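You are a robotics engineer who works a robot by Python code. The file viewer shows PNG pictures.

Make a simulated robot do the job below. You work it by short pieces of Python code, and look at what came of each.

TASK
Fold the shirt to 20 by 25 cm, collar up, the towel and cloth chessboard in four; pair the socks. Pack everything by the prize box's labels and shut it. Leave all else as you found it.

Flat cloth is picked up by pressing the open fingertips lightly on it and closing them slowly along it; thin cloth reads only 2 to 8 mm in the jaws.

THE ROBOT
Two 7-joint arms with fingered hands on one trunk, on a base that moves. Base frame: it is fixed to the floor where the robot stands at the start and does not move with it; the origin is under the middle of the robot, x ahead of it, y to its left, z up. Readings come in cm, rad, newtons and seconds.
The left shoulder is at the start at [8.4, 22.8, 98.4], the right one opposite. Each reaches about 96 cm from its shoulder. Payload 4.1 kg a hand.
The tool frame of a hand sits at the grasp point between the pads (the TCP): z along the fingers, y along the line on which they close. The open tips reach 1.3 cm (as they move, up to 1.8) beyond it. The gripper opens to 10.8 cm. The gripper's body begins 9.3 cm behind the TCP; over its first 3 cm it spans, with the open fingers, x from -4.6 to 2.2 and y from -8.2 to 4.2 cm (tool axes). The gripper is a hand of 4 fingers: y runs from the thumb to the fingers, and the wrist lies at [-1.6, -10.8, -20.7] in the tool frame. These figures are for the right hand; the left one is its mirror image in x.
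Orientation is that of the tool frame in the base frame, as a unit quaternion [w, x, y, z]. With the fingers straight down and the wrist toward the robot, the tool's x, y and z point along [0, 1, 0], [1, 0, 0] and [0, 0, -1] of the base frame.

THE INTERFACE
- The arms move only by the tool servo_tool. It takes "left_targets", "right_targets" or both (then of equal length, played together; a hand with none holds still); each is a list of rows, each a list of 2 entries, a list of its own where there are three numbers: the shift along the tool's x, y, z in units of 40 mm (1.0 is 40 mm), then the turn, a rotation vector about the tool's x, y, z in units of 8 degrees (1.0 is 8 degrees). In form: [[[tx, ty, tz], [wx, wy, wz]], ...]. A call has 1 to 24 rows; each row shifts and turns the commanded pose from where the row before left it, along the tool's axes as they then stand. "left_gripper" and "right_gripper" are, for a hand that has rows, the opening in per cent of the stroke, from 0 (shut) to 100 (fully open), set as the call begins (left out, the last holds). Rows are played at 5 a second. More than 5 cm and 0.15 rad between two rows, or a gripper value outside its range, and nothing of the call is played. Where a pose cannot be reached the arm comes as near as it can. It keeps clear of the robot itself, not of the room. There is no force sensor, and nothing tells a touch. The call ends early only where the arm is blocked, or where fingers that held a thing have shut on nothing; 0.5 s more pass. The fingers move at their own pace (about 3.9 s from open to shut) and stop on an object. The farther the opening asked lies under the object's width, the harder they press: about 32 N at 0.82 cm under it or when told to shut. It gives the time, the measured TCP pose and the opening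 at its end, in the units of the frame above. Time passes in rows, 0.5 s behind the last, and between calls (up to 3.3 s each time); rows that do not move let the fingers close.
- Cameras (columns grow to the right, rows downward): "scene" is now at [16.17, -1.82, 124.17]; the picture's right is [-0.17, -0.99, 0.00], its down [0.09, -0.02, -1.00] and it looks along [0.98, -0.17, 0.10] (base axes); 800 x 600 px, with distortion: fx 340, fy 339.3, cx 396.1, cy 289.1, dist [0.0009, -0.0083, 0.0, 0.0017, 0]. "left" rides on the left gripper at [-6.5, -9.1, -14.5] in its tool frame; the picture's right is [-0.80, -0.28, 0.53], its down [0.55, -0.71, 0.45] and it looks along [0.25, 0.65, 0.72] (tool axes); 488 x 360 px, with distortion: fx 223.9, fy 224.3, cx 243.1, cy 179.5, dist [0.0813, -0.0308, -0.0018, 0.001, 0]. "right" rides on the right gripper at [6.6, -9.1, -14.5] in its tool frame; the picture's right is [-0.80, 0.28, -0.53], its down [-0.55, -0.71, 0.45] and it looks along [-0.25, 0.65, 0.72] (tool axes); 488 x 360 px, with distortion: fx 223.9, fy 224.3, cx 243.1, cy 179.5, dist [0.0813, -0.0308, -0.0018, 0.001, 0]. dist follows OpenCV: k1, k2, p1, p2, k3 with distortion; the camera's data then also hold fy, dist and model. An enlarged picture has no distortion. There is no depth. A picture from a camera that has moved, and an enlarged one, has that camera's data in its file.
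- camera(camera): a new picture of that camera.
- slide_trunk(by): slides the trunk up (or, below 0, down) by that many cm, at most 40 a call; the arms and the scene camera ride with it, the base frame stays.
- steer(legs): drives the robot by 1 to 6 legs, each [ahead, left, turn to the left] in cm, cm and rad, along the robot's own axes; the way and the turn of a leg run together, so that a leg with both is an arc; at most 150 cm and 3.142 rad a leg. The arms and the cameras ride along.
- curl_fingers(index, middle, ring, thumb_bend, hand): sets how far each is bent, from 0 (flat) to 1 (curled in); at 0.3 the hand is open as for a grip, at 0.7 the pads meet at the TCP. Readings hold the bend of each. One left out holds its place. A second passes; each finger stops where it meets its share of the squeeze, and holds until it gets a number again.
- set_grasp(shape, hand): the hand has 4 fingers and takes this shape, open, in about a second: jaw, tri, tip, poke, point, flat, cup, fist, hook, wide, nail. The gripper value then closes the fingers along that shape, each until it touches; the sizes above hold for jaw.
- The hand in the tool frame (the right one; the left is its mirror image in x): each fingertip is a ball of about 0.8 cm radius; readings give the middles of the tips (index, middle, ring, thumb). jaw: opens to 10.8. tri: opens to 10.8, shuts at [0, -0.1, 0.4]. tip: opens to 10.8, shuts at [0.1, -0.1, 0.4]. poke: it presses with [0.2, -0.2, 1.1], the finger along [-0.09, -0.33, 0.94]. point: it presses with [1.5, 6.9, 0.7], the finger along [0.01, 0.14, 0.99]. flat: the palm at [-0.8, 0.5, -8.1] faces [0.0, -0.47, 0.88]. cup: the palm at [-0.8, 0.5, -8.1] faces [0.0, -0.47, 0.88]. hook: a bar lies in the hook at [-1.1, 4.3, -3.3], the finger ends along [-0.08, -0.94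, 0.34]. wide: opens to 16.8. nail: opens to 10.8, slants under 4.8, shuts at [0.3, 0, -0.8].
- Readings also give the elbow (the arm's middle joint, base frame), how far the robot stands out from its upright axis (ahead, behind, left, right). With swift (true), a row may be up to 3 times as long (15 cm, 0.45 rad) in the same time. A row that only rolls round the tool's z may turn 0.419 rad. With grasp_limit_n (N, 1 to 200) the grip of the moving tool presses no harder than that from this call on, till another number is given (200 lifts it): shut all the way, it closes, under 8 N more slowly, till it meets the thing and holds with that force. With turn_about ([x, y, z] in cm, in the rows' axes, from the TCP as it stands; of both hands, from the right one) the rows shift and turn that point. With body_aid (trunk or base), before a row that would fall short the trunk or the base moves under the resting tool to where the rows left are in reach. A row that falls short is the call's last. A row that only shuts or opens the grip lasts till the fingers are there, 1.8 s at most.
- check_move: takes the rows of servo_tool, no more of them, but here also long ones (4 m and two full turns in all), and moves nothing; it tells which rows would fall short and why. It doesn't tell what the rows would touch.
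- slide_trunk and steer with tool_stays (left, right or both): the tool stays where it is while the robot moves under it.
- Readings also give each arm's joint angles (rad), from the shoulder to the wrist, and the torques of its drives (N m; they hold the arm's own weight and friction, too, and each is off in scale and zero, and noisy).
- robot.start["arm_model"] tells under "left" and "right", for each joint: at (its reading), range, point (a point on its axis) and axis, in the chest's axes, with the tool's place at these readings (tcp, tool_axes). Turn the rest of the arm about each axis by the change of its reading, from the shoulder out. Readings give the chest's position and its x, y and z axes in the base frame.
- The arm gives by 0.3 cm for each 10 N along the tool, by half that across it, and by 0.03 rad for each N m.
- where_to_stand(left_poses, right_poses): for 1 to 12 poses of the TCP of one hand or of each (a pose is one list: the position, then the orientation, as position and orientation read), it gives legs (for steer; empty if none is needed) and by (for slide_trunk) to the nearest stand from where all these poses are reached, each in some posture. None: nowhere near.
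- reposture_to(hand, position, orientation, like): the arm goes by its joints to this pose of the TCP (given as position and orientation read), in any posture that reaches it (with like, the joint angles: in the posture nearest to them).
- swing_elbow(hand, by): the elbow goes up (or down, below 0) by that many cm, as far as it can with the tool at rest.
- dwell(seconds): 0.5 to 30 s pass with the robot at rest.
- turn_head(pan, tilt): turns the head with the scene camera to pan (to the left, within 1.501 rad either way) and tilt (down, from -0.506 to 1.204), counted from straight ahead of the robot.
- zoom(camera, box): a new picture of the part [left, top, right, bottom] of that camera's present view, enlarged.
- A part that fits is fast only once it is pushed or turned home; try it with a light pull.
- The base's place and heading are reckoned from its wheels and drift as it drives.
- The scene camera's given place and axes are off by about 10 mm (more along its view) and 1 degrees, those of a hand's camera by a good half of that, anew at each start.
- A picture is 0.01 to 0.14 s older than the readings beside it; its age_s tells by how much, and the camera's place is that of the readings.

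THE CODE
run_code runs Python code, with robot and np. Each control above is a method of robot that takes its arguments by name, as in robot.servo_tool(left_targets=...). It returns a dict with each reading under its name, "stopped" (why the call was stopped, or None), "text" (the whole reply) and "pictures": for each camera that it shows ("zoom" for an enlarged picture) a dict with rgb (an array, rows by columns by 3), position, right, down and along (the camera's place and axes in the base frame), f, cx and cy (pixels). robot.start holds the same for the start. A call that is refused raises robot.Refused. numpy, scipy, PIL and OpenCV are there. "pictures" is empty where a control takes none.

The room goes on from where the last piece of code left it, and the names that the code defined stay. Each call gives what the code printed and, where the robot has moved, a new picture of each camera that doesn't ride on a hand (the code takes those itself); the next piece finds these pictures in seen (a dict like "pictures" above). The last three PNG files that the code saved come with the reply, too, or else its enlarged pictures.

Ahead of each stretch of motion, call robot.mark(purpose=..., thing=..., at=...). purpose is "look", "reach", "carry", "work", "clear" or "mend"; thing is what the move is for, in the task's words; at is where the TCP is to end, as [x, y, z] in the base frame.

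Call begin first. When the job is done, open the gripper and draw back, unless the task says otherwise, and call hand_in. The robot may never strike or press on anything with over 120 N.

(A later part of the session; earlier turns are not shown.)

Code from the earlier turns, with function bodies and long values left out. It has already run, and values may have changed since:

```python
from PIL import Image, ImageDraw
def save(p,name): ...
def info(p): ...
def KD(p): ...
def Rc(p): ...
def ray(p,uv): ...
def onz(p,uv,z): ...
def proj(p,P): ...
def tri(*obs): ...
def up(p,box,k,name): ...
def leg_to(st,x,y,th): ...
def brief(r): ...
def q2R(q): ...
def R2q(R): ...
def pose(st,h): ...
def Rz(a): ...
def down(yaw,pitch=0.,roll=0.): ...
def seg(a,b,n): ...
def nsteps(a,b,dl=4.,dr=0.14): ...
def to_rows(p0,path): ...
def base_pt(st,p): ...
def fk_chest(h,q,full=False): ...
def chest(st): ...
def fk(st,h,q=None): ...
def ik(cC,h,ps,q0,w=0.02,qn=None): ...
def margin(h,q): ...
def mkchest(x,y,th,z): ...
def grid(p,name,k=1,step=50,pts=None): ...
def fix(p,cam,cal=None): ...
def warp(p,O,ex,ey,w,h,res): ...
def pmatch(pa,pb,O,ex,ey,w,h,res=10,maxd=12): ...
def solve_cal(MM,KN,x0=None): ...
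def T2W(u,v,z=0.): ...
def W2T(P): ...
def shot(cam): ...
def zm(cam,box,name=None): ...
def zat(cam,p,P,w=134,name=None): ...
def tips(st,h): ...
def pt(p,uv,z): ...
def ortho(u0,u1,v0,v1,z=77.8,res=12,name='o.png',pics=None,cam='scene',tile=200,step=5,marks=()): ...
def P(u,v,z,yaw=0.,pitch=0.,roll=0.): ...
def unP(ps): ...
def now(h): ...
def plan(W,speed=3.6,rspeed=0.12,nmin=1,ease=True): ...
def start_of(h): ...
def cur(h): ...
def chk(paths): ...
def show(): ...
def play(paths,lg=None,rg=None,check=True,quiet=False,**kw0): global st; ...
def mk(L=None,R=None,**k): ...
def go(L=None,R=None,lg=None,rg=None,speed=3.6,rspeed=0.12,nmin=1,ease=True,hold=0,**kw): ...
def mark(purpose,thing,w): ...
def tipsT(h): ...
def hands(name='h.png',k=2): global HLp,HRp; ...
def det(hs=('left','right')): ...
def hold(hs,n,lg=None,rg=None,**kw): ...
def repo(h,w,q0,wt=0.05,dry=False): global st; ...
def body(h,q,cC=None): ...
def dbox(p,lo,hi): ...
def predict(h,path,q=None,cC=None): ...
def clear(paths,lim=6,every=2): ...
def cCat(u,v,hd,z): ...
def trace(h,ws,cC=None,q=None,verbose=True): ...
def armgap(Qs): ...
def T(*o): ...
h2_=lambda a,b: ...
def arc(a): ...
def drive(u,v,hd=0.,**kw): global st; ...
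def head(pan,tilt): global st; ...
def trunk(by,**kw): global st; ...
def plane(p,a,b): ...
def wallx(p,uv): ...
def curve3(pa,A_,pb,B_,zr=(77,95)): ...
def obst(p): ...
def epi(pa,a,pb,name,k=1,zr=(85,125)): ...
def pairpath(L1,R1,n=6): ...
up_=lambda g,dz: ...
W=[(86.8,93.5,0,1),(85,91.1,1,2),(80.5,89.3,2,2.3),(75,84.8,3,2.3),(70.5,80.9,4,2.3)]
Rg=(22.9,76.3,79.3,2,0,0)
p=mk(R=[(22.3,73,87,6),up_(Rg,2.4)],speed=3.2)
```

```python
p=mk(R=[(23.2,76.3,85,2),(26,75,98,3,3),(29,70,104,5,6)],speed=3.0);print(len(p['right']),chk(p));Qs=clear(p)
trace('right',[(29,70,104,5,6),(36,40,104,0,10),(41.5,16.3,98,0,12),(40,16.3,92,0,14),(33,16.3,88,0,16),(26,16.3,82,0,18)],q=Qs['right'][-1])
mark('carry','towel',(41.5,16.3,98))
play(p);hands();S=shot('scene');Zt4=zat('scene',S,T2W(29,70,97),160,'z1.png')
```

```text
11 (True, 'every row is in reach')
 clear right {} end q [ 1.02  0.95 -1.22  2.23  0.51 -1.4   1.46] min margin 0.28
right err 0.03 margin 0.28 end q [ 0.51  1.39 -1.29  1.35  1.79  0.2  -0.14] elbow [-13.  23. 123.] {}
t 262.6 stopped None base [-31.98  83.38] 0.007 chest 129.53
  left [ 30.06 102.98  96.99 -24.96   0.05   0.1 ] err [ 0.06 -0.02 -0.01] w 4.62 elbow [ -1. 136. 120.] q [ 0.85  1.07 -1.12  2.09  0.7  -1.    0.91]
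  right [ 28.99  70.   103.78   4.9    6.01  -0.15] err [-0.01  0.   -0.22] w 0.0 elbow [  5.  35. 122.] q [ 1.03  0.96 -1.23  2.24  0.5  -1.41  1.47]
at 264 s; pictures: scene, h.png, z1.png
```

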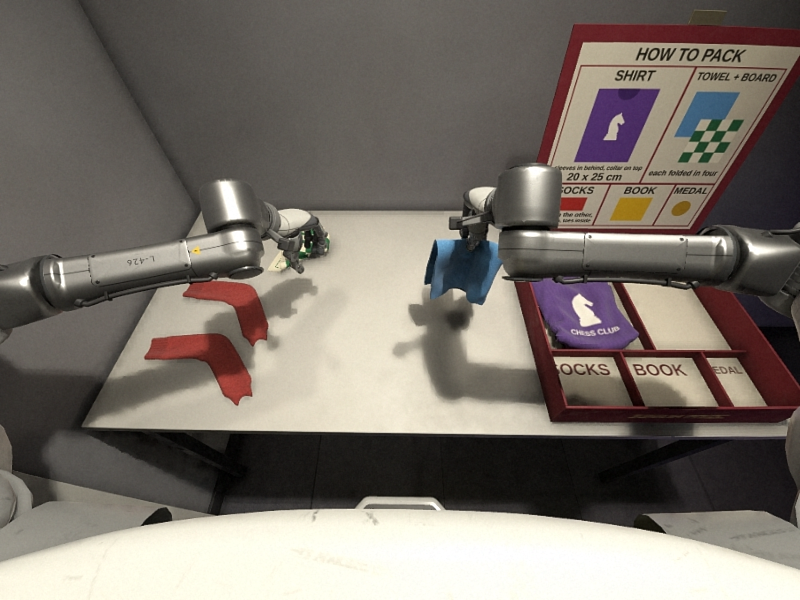

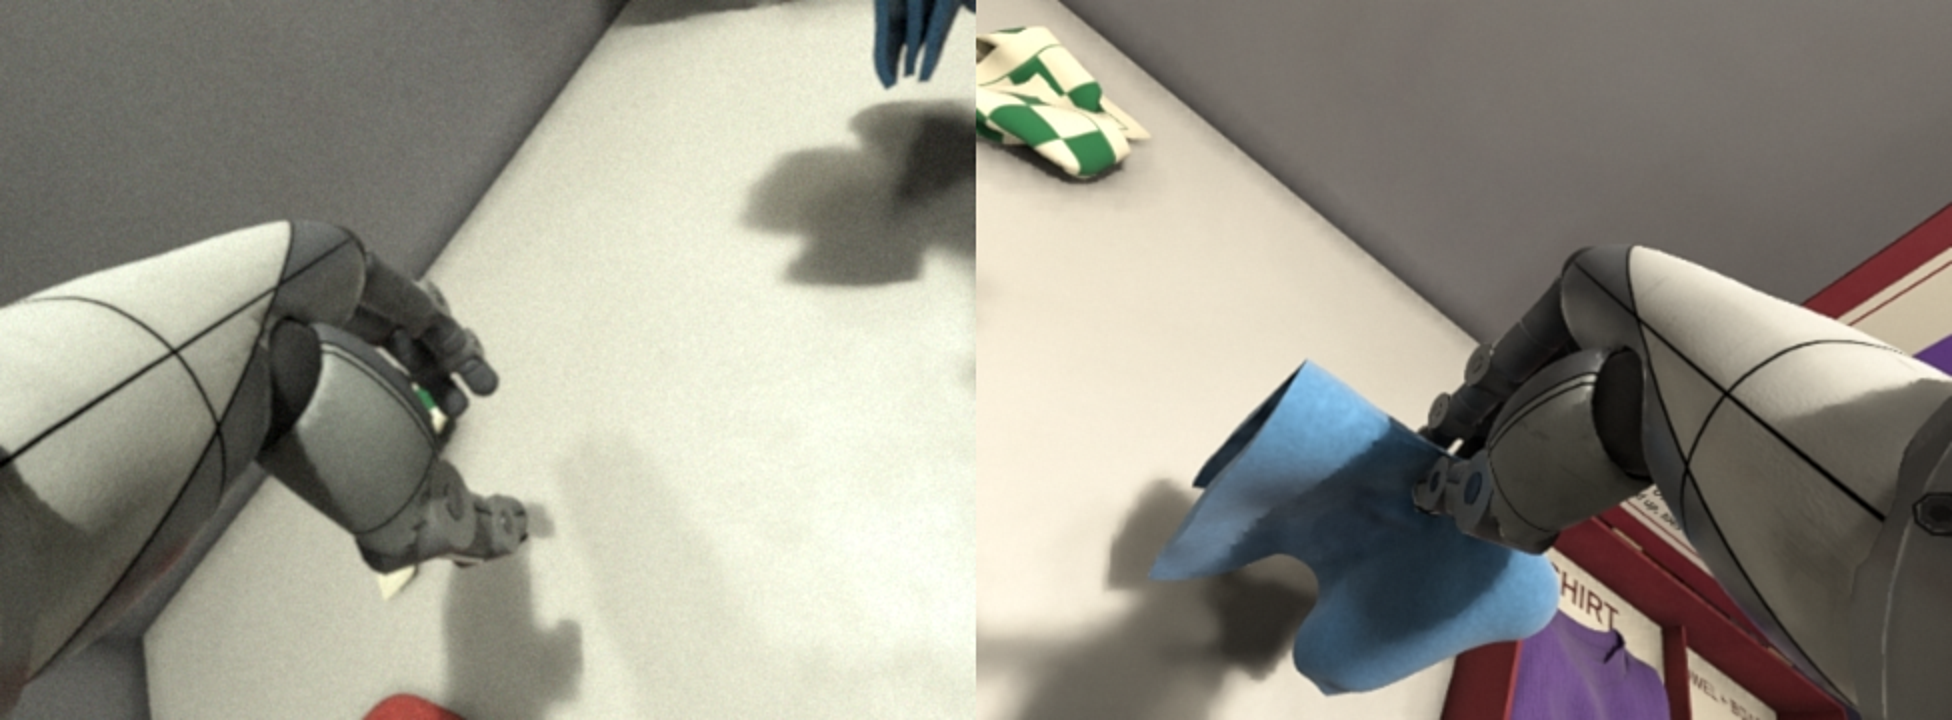

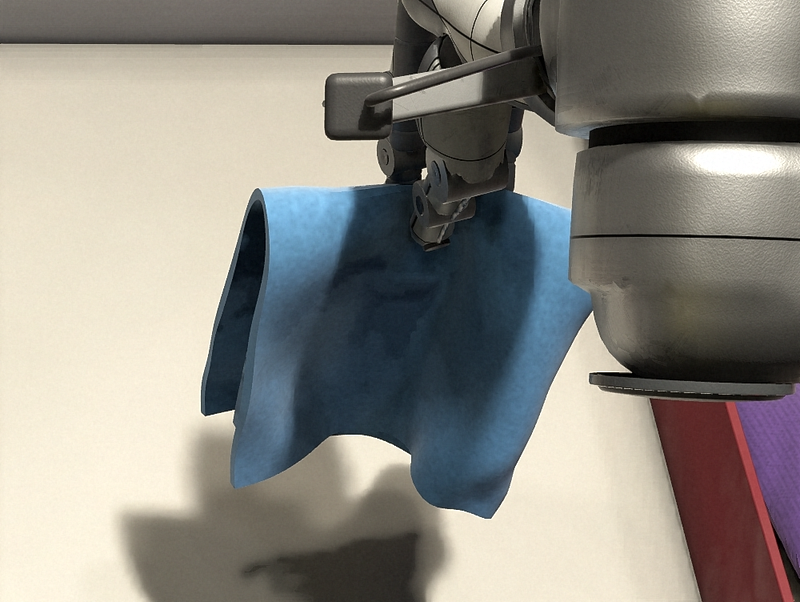

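```python
drive(-32,60,0)
head(-0.35,0.9)
p=mk(R=[(38,25,104,0,14),(44,16.2,99,0,20)],speed=3.2);print(len(p['right']),chk(p));Qs=clear(p)
play(p);hands();S=shot('scene');Zt4=zat('scene',S,T2W(42,16,88),180,'z1.png')
O=ortho(-2,55,0,60,z=78.3,res=14,tile=260)
```

```text
t 266.1 stopped None base [-32.19  59.8 ] -0.008 chest 129.53
  left [ 29.99  78.61  96.99 -25.73   0.05   0.1 ] err [0. 0. 0.] w 4.62 elbow [ -0. 112. 120.] q [ 0.85  1.07 -1.12  2.09  0.7  -1.    0.91]
  right [ 28.57  45.63 103.8    4.25   5.93  -0.2 ] err [0. 0. 0.] w 0.0 elbow [  4.  11. 122.] q [ 1.03  0.96 -1.23  2.24  0.5  -1.41  1.47]
12 (True, 'every row is in reach')
 clear right {} end q [ 0.77  1.18 -1.1   1.57  0.35 -0.53  1.24] min margin 0.31
t 271.1 stopped None base [-32.18  59.81] -0.008 chest 129.51
  left [ 29.99  78.54  97.01 -25.73   0.05   0.1 ] err [0. 0. 0.] w 4.62 elbow [ -0. 112. 120.] q [ 0.85  1.07 -1.12  2.09  0.7  -1.    0.91]
  right [43.92 16.17 99.1  -0.02 19.83  0.04] err [-0.08 -0.03  0.1 ] w 0.0 elbow [ -5.   4. 121.] q [ 0.76  1.19 -1.08  1.59  0.36 -0.54  1.23]
at 272 s; pictures: scene, h.png, z1.png, o.png
```

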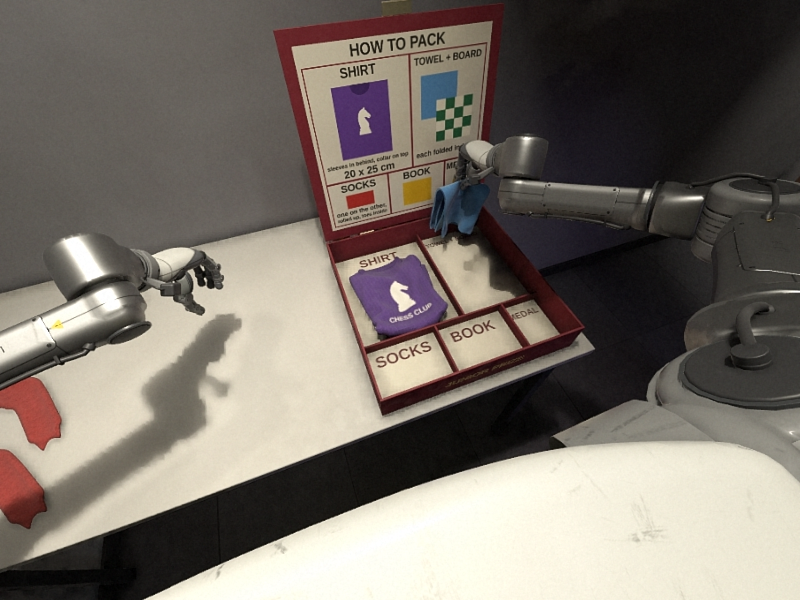

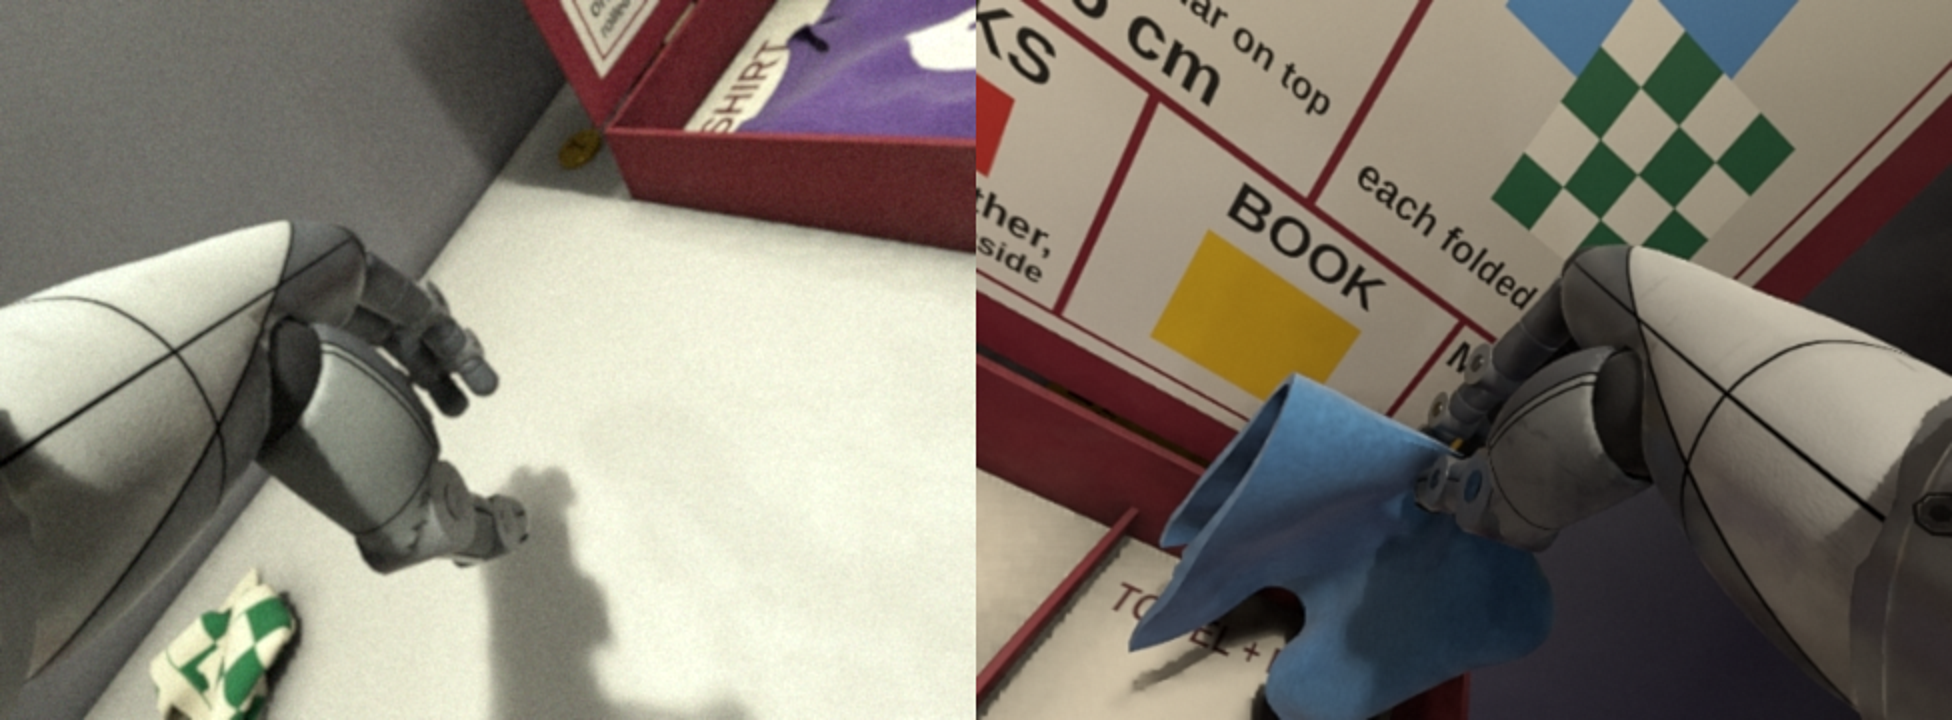

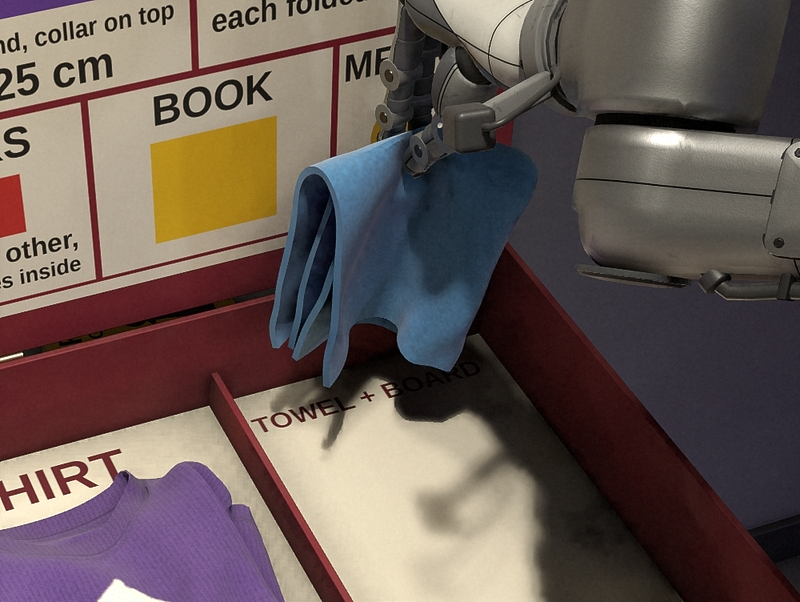

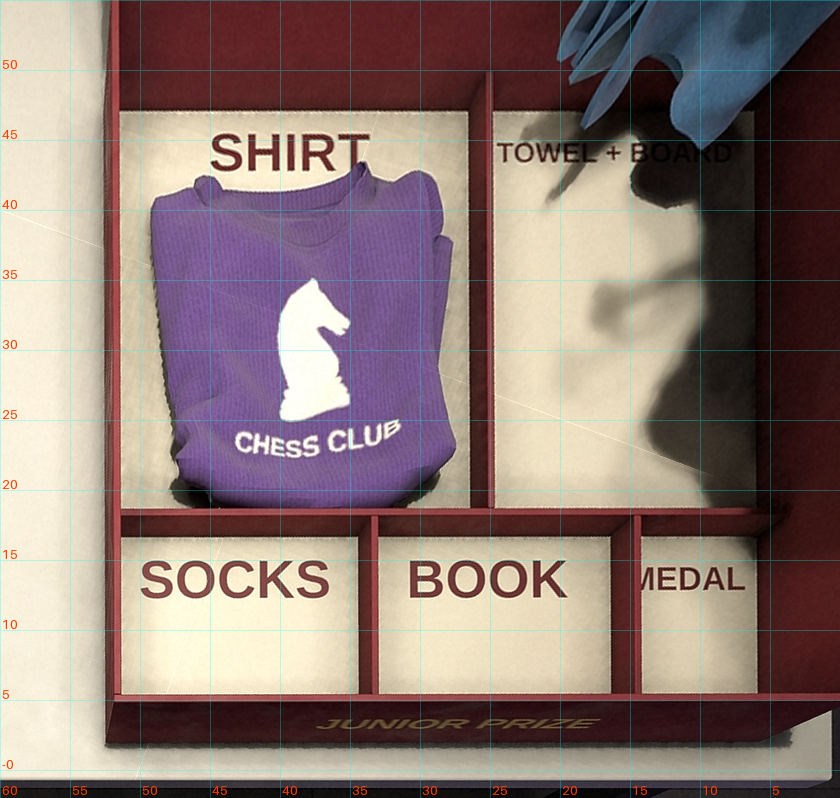

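```python
print(T((Zt4,(327,386)),(HRp,(78,325))),T((Zt4,(275,348)),(HRp,(95,273))))
curve3(Zt4,[(400,345),(420,365),(448,372),(480,300),(520,215),(535,175)],HRp,[(160,310),(146,335),(150,356),(175,372),(200,358),(245,336),(280,322),(288,300),(280,280)],zr=(78,105));
```

```text
(array([39.83, 21.89, 84.97]), array([0.01, 0.01])) (array([44.25, 23.4 , 84.78]), array([0.06, 0.06]))
(400, 345) [array([41.4, 16.1, 85.1])]
(420, 365) [array([40.4, 15. , 84. ])]
(448, 372) [array([40.3, 12.9, 82.8])]
(480, 300) [array([38.5, 13.1, 90.3])]
(520, 215) [array([40. , 10.5, 94.7])]
(535, 175) [array([40.1, 10.1, 97.2])]
at 272 s; pictures: none, as the robot has not moved
```

```python
W=[(45.8,96.5,24),(46,93.6,26),(42,92.4,26),(37.5,90.8,25),(32,87,22),(27,83,19),(24.8,81.4,17)]
p=mk(R=[(u,16.3,z,0,pc) for u,z,pc in W],speed=2.4);print(len(p['right']),chk(p));Qs=clear(p,every=1)
mark('carry','towel',(24.8,16.3,81.4))
n=8
play({'right':p['right'][:n]});hands();Zt4=zat('scene',S,T2W(37,16,84),160,'z1.png')
```

```text
14 (True, 'every row is in reach')
 clear right {('fore', 'box'): (2.4, 13), ('wrist', 'box'): (5.6, 13)} end q [ 0.08  1.08 -0.75  1.72 -0.22 -0.49  1.42] min margin 0.79
t 274.2 stopped None base [-32.18  59.81] -0.008 chest 129.5
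  left [ 30.03  78.55  96.97 -25.73   0.05   0.1 ] err [0. 0. 0.] w 4.62 elbow [ -0. 112. 120.] q [ 0.85  1.07 -1.12  2.09  0.7  -1.    0.91]
  right [35.16 16.27 89.46 -0.02 24.22  0.11] err [-0.02 -0.03  0.05] w 0.0 elbow [-15.   4. 112.] q [ 0.31  1.08 -0.77  1.65 -0.13 -0.48  1.39]
at 274 s; pictures: scene, h.png, z1.png
```

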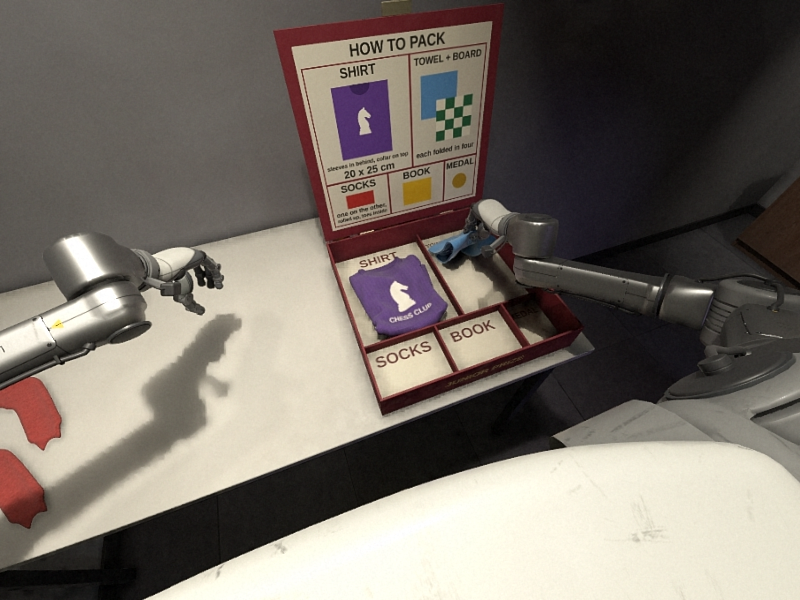

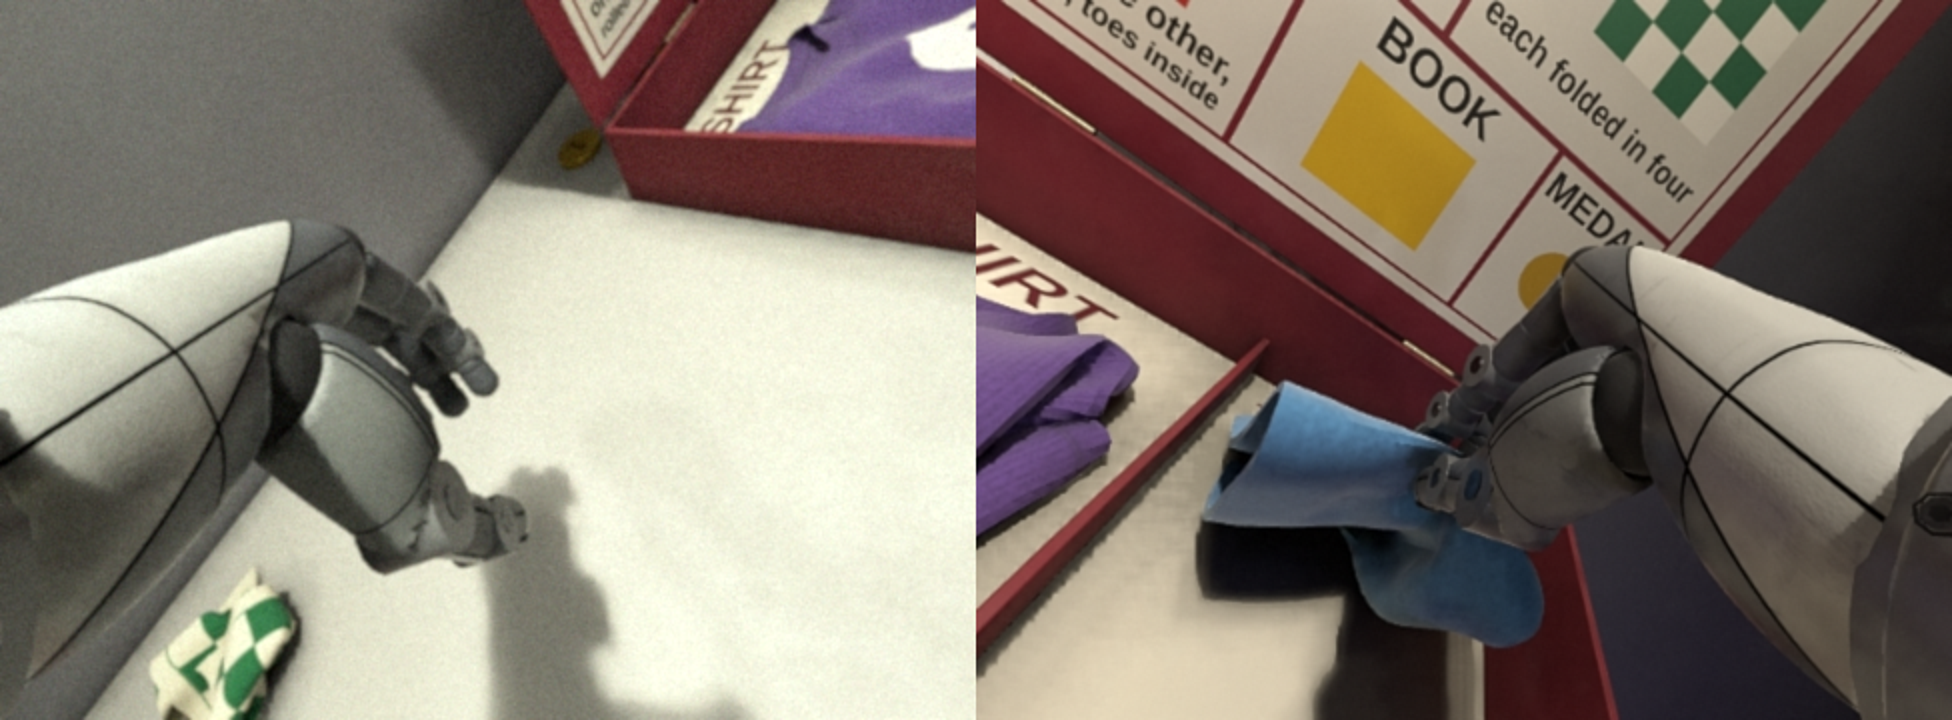

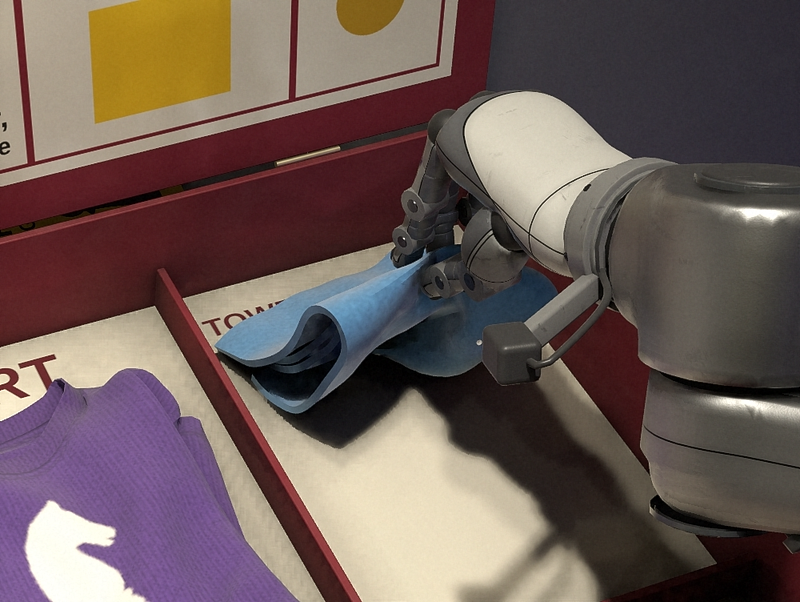

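```python
p=mk(R=[(31.5,16.3,86.8,0,21),(26.5,16.3,83,0,16),(24.3,16.3,81.5,0,13)],speed=2.4);print(len(p['right']),chk(p));Qs=clear(p,every=1)
play(p);hands()
mark('clear','towel',(20,30,98))
p=mk(R=[(23.3,16.3,82.6,0,13),(21.7,16.3,85.5,0,10),(22,18,92,0,5),(22,38,100,10,0)],speed=3.0)
p['right']=[start_of('right')]*4+p['right'];print(len(p['right']),chk(p));Qs=clear(p,every=1)
play(p,rg=35);hands();Zt4=zat('scene',S,T2W(32,16,80),134,'z1.png')
```

```text
7 (True, 'every row is in reach')
 clear right {('fore', 'box'): (3.9, 6)} end q [ 0.15  1.14 -0.84  1.76 -0.1  -0.53  1.4 ] min margin 0.75
t 276.4 stopped None base [-32.18  59.81] -0.008 chest 129.58
  left [ 29.98  78.55  97.01 -25.73   0.05   0.1 ] err [0. 0. 0.] w 4.62 elbow [ -0. 112. 120.] q [ 0.85  1.06 -1.12  2.09  0.7  -1.    0.91]
  right [24.28 16.28 81.66  0.04 12.93  0.19] err [-0.02 -0.02  0.16] w 0.0 elbow [-20.   2. 112.] q [ 0.15  1.15 -0.84  1.77 -0.1  -0.53  1.41]
17 (True, 'every row is in reach')
 clear right {('fore', 'box'): (3.9, 0)} end q [ 0.75  1.14 -1.07  2.36  0.55 -1.28  1.25] min margin 0.15
t 281.6 stopped None base [-32.18  59.81] -0.008 chest 129.52
  left [ 29.99  78.58  97.   -25.73   0.05   0.1 ] err [0. 0. 0.] w 4.62 elbow [ -0. 112. 120.] q [ 0.85  1.07 -1.12  2.09  0.7  -1.    0.91]
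  right [ 21.94  37.97 100.09  10.     0.08   0.08] err [-0.06 -0.03  0.09] w 3.74 elbow [ -5.   4. 120.] q [ 0.77  1.16 -1.09  2.38  0.55 -1.27  1.27]
at 282 s; pictures: scene, h.png, z1.png
```

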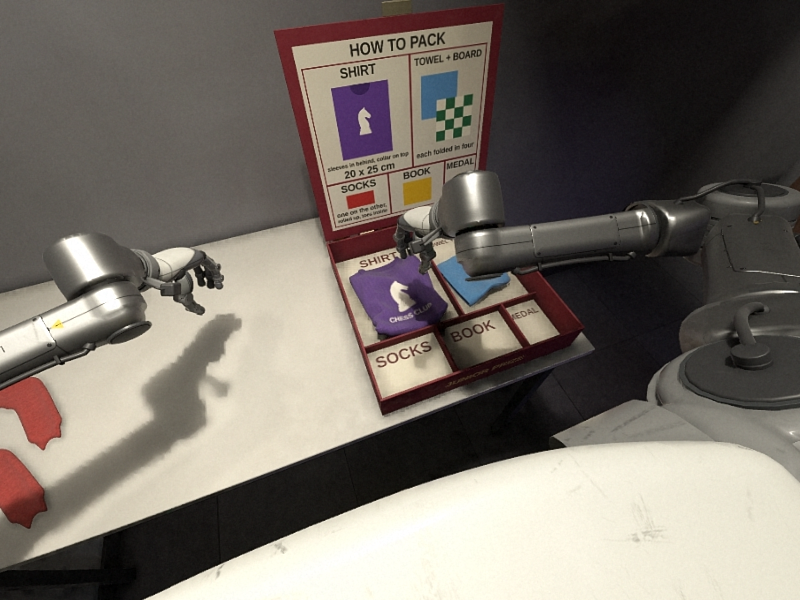

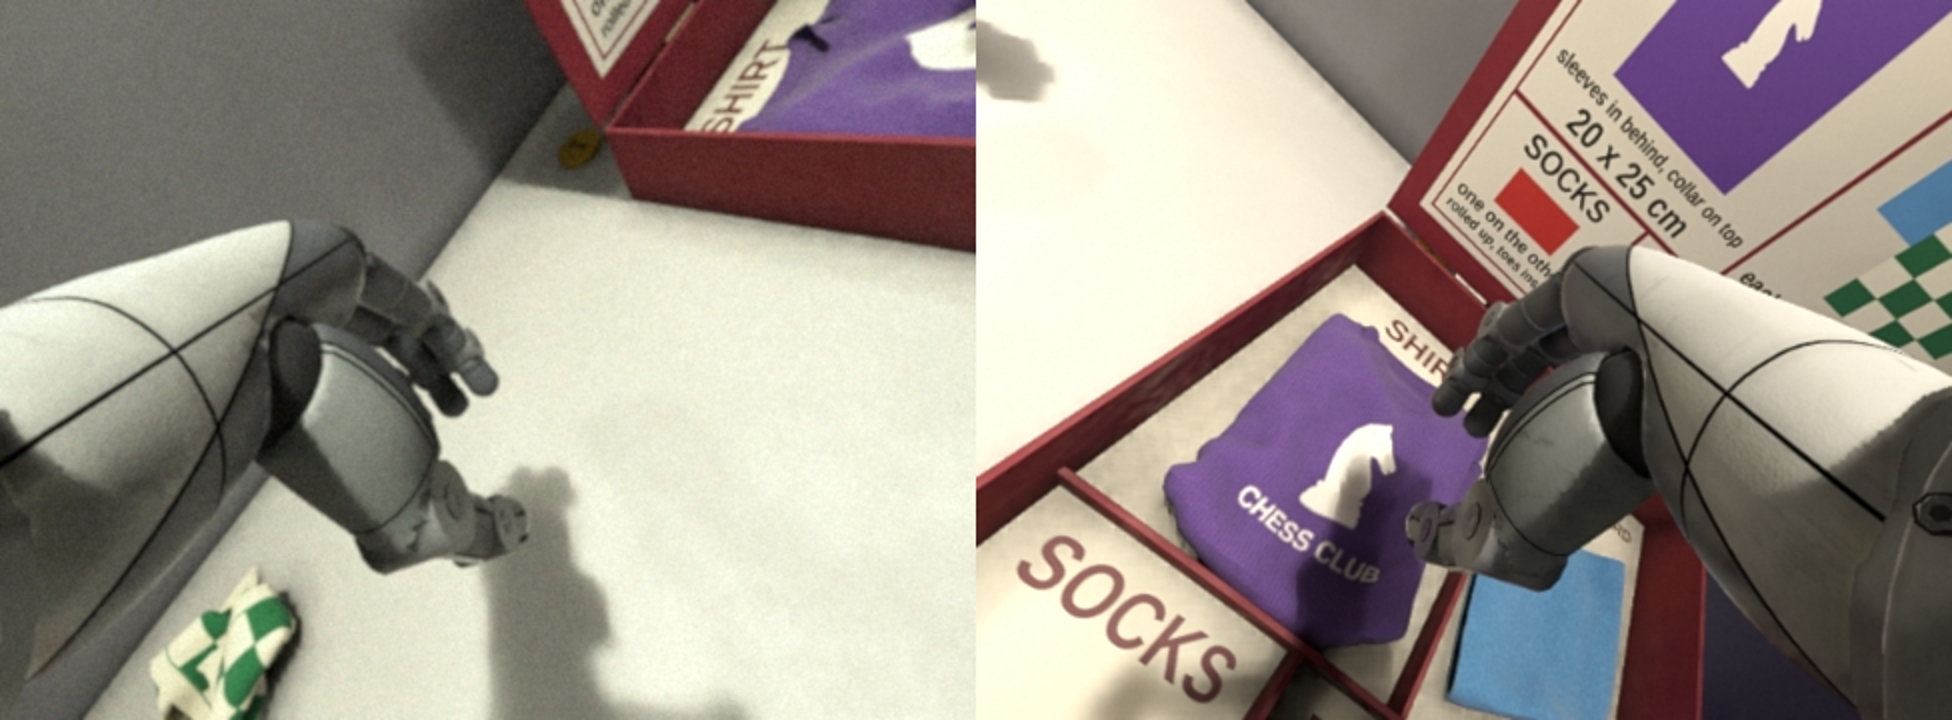

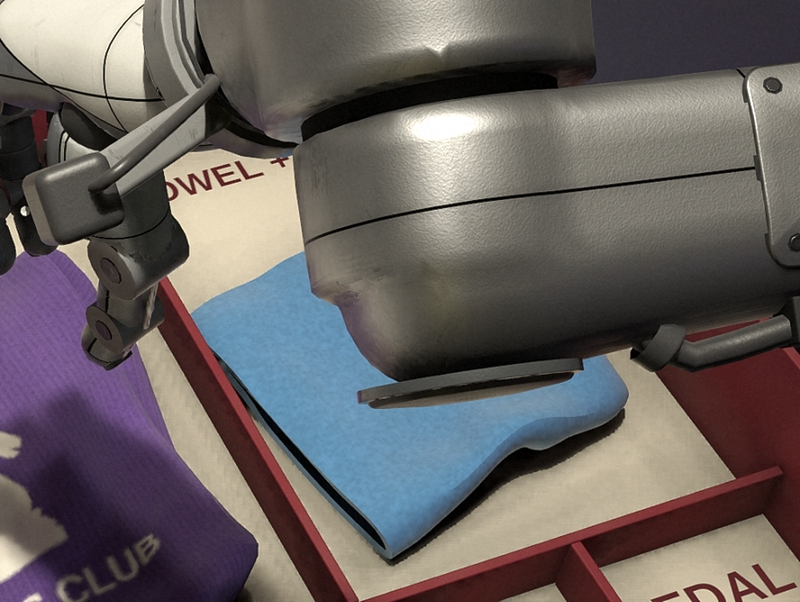

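```python
Zr=zm('right',[200,250,380,360],'z3.png')
mark('reach','cloth chessboard',(30,103,97))
drive(-32,84,0)
head(0,0.85)
S=shot('scene');hands()
Zc=zat('scene',S,T2W(53,114,80),134,'z1.png')
Zt4=zat('scene',S,T2W(32,16,80),134,'z2.png')
```

```text
t 283.9 stopped None base [-32.14  83.65] -0.009 chest 129.52
  left [ 30.29 102.91  96.97 -25.48   0.1   -0.05] err [0. 0. 0.] w 4.62 elbow [  0. 136. 120.] q [ 0.85  1.07 -1.12  2.09  0.7  -1.    0.91]
  right [ 22.41  62.24 100.14  10.32   0.16  -0.  ] err [0. 0. 0.] w 3.74 elbow [ -4.  28. 120.] q [ 0.77  1.16 -1.09  2.38  0.55 -1.27  1.27]
at 285 s; pictures: scene, h.png, z1.png, z2.png
```

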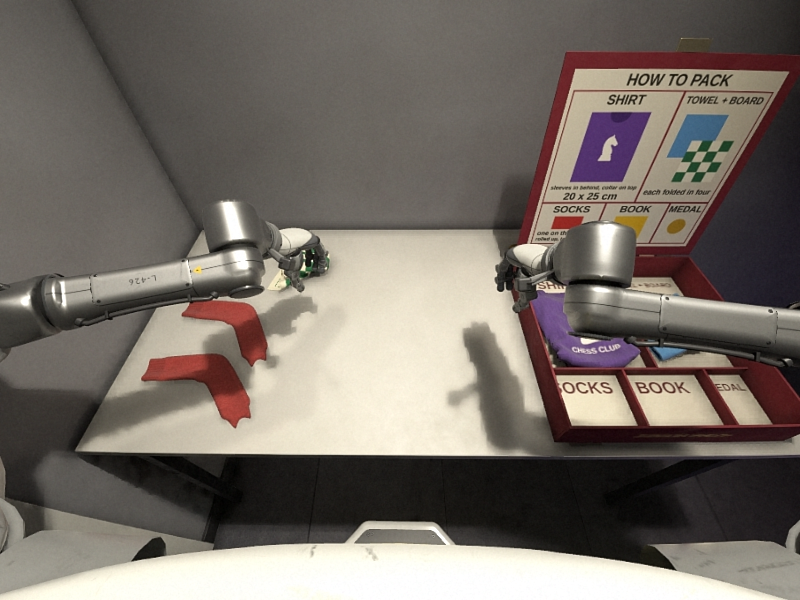

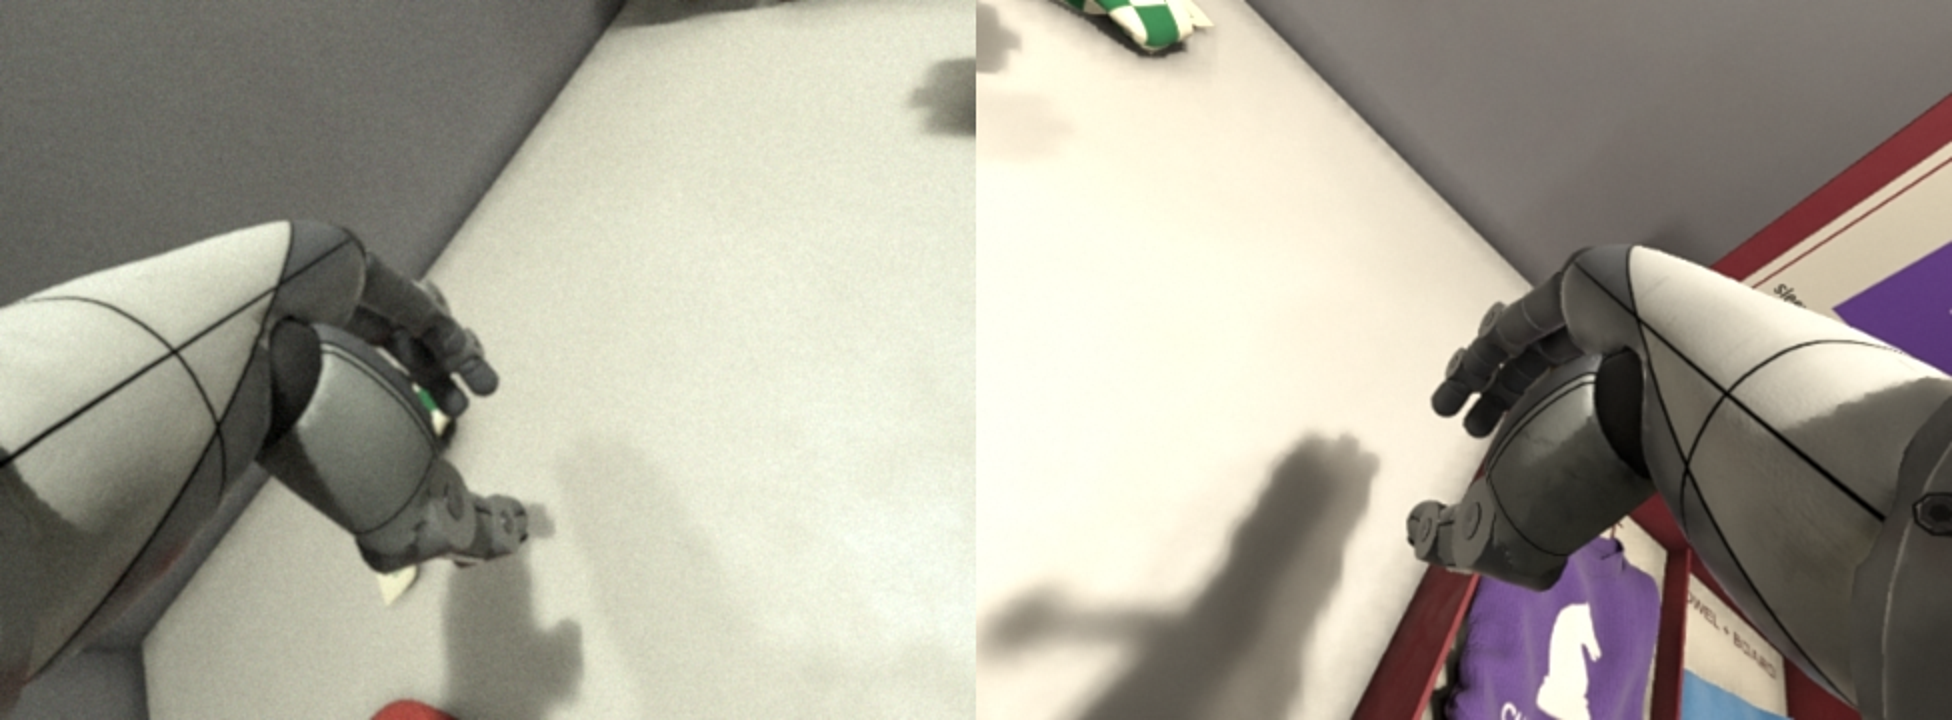

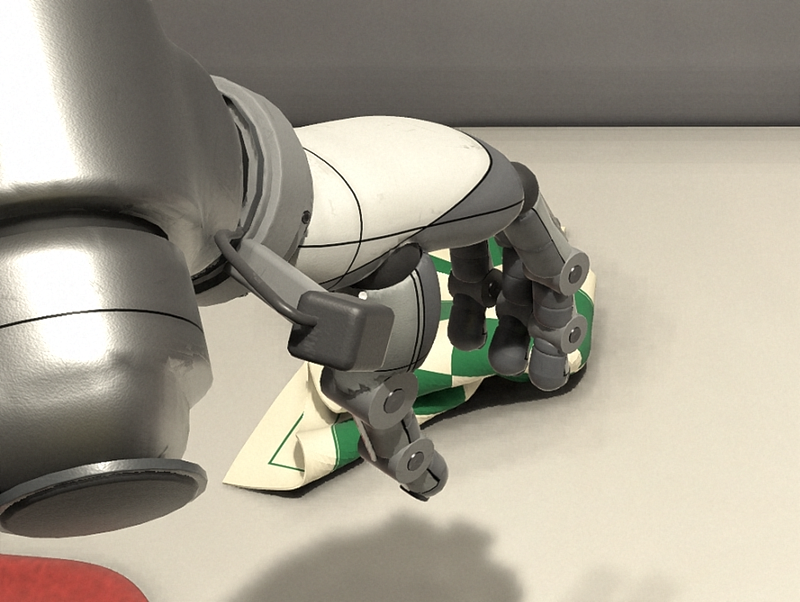

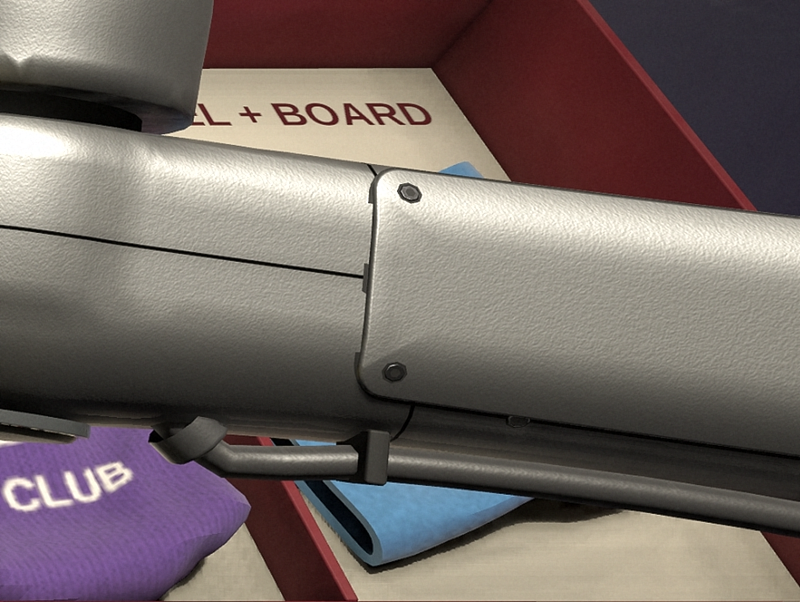

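```python
import inspect
show()
S=shot('scene');Image.fromarray(S['rgb']).resize((1600,1200)).save('s.png')
Z=zat('scene',S,T2W(52,113,80),150,'z1.png')
```

```text
t 285.1 stopped None base [-32.13  83.63] -0.009 chest 129.52
  left [ 30.3  102.76  97.   -25.48   0.05   0.1 ] err [0. 0. 0.] w 4.62 elbow [  0. 136. 120.] q [ 0.85  1.07 -1.12  2.09  0.7  -1.    0.91]
  right [ 22.41  62.09 100.1   10.16   0.08   0.08] err [0. 0. 0.] w 3.74 elbow [ -4.  28. 120.] q [ 0.77  1.16 -1.09  2.38  0.55 -1.27  1.27]
<lambda> (a, b)
<lambda> (g, dz)
at 285 s; pictures: s.png, z1.png
```

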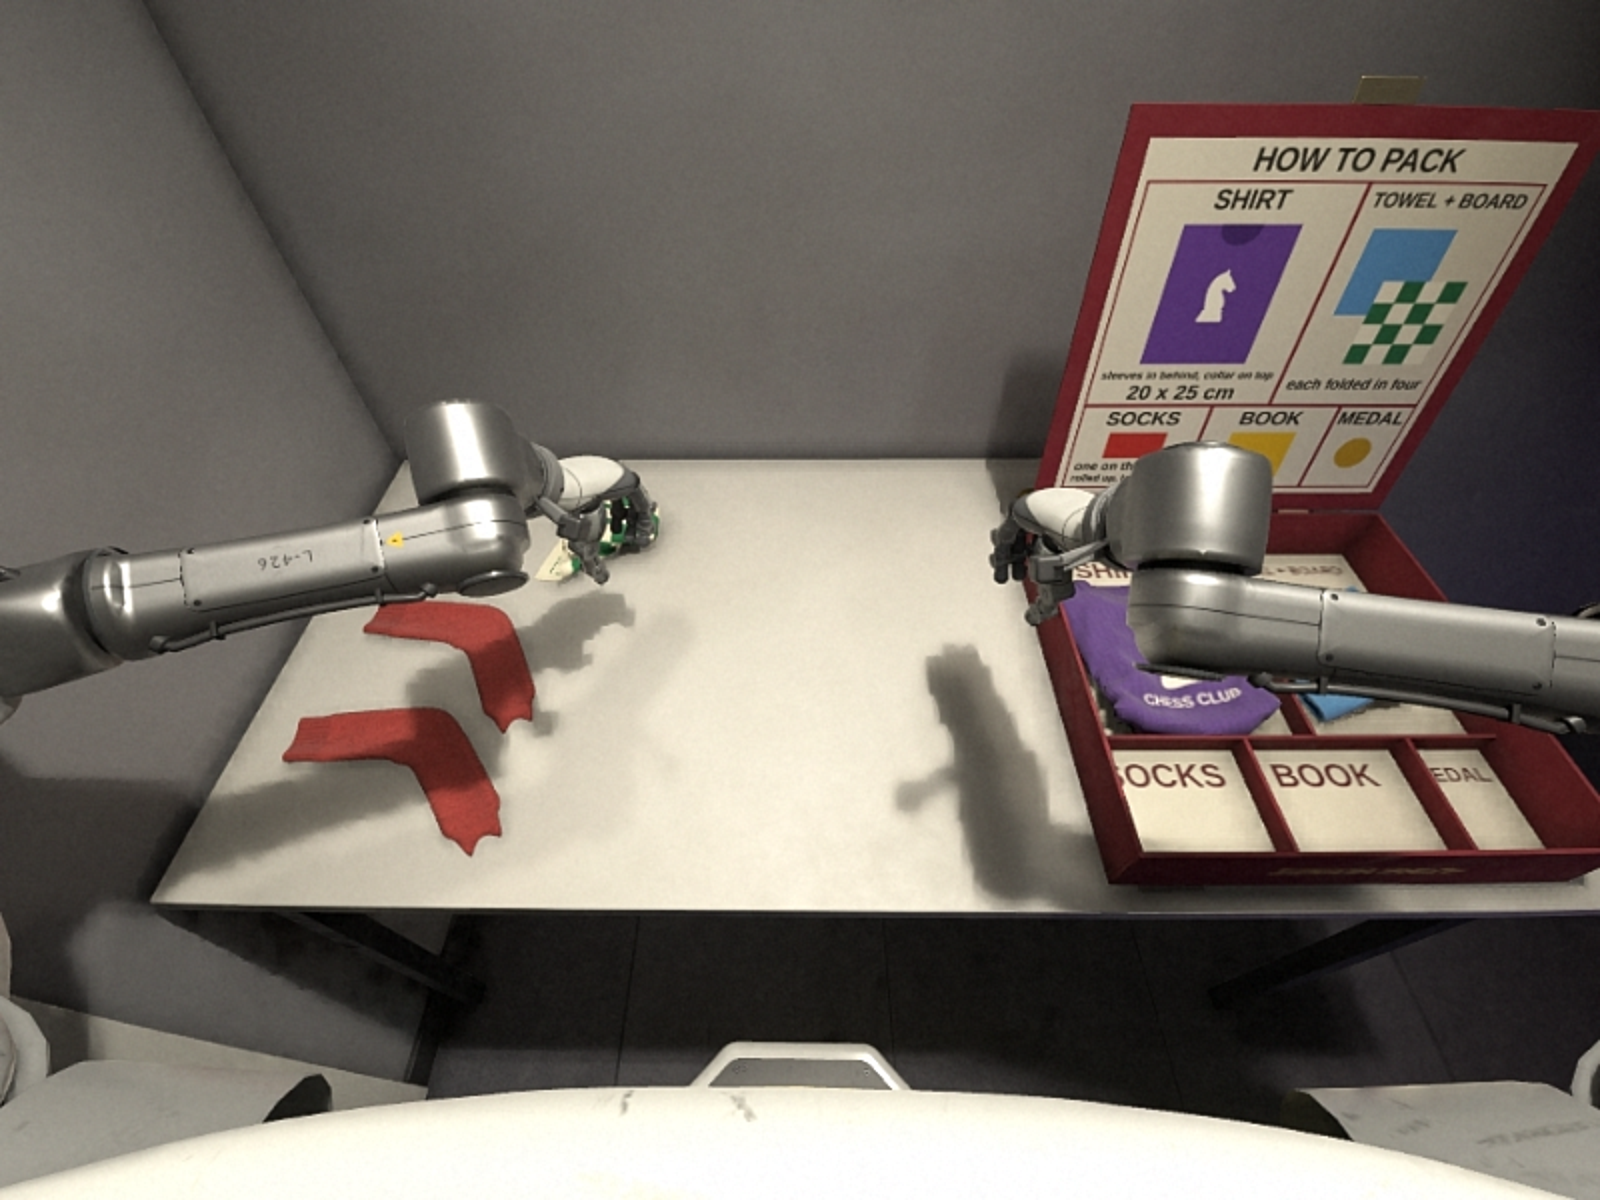

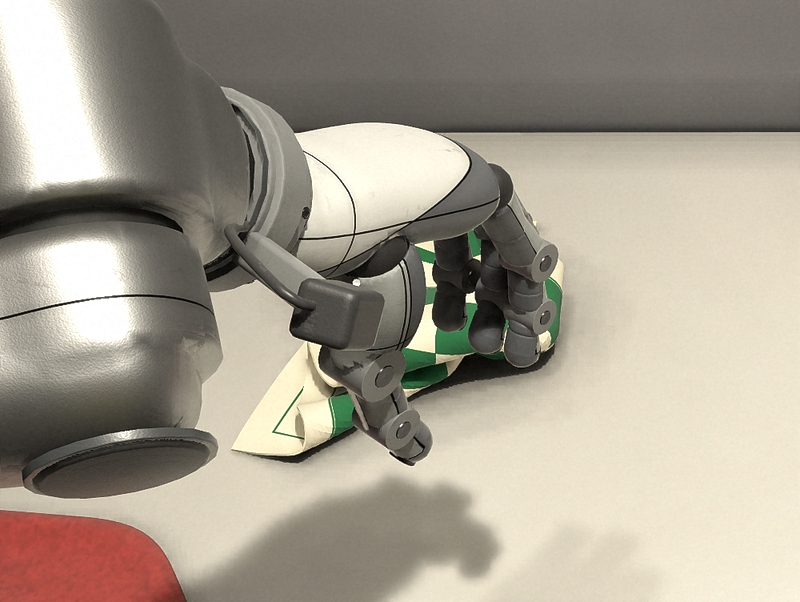

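```python
hands()
ZL=zat('left',HLp,T2W(50,114,80),170,'z2.png')
Z=zat('scene',S,T2W(46,118,79),70,'z1.png')
print(ZL['rgb'].shape,Z['rgb'].shape)
```

```text
(360, 488, 3) (602, 800, 3)
at 285 s; pictures: h.png, z2.png, z1.png
```

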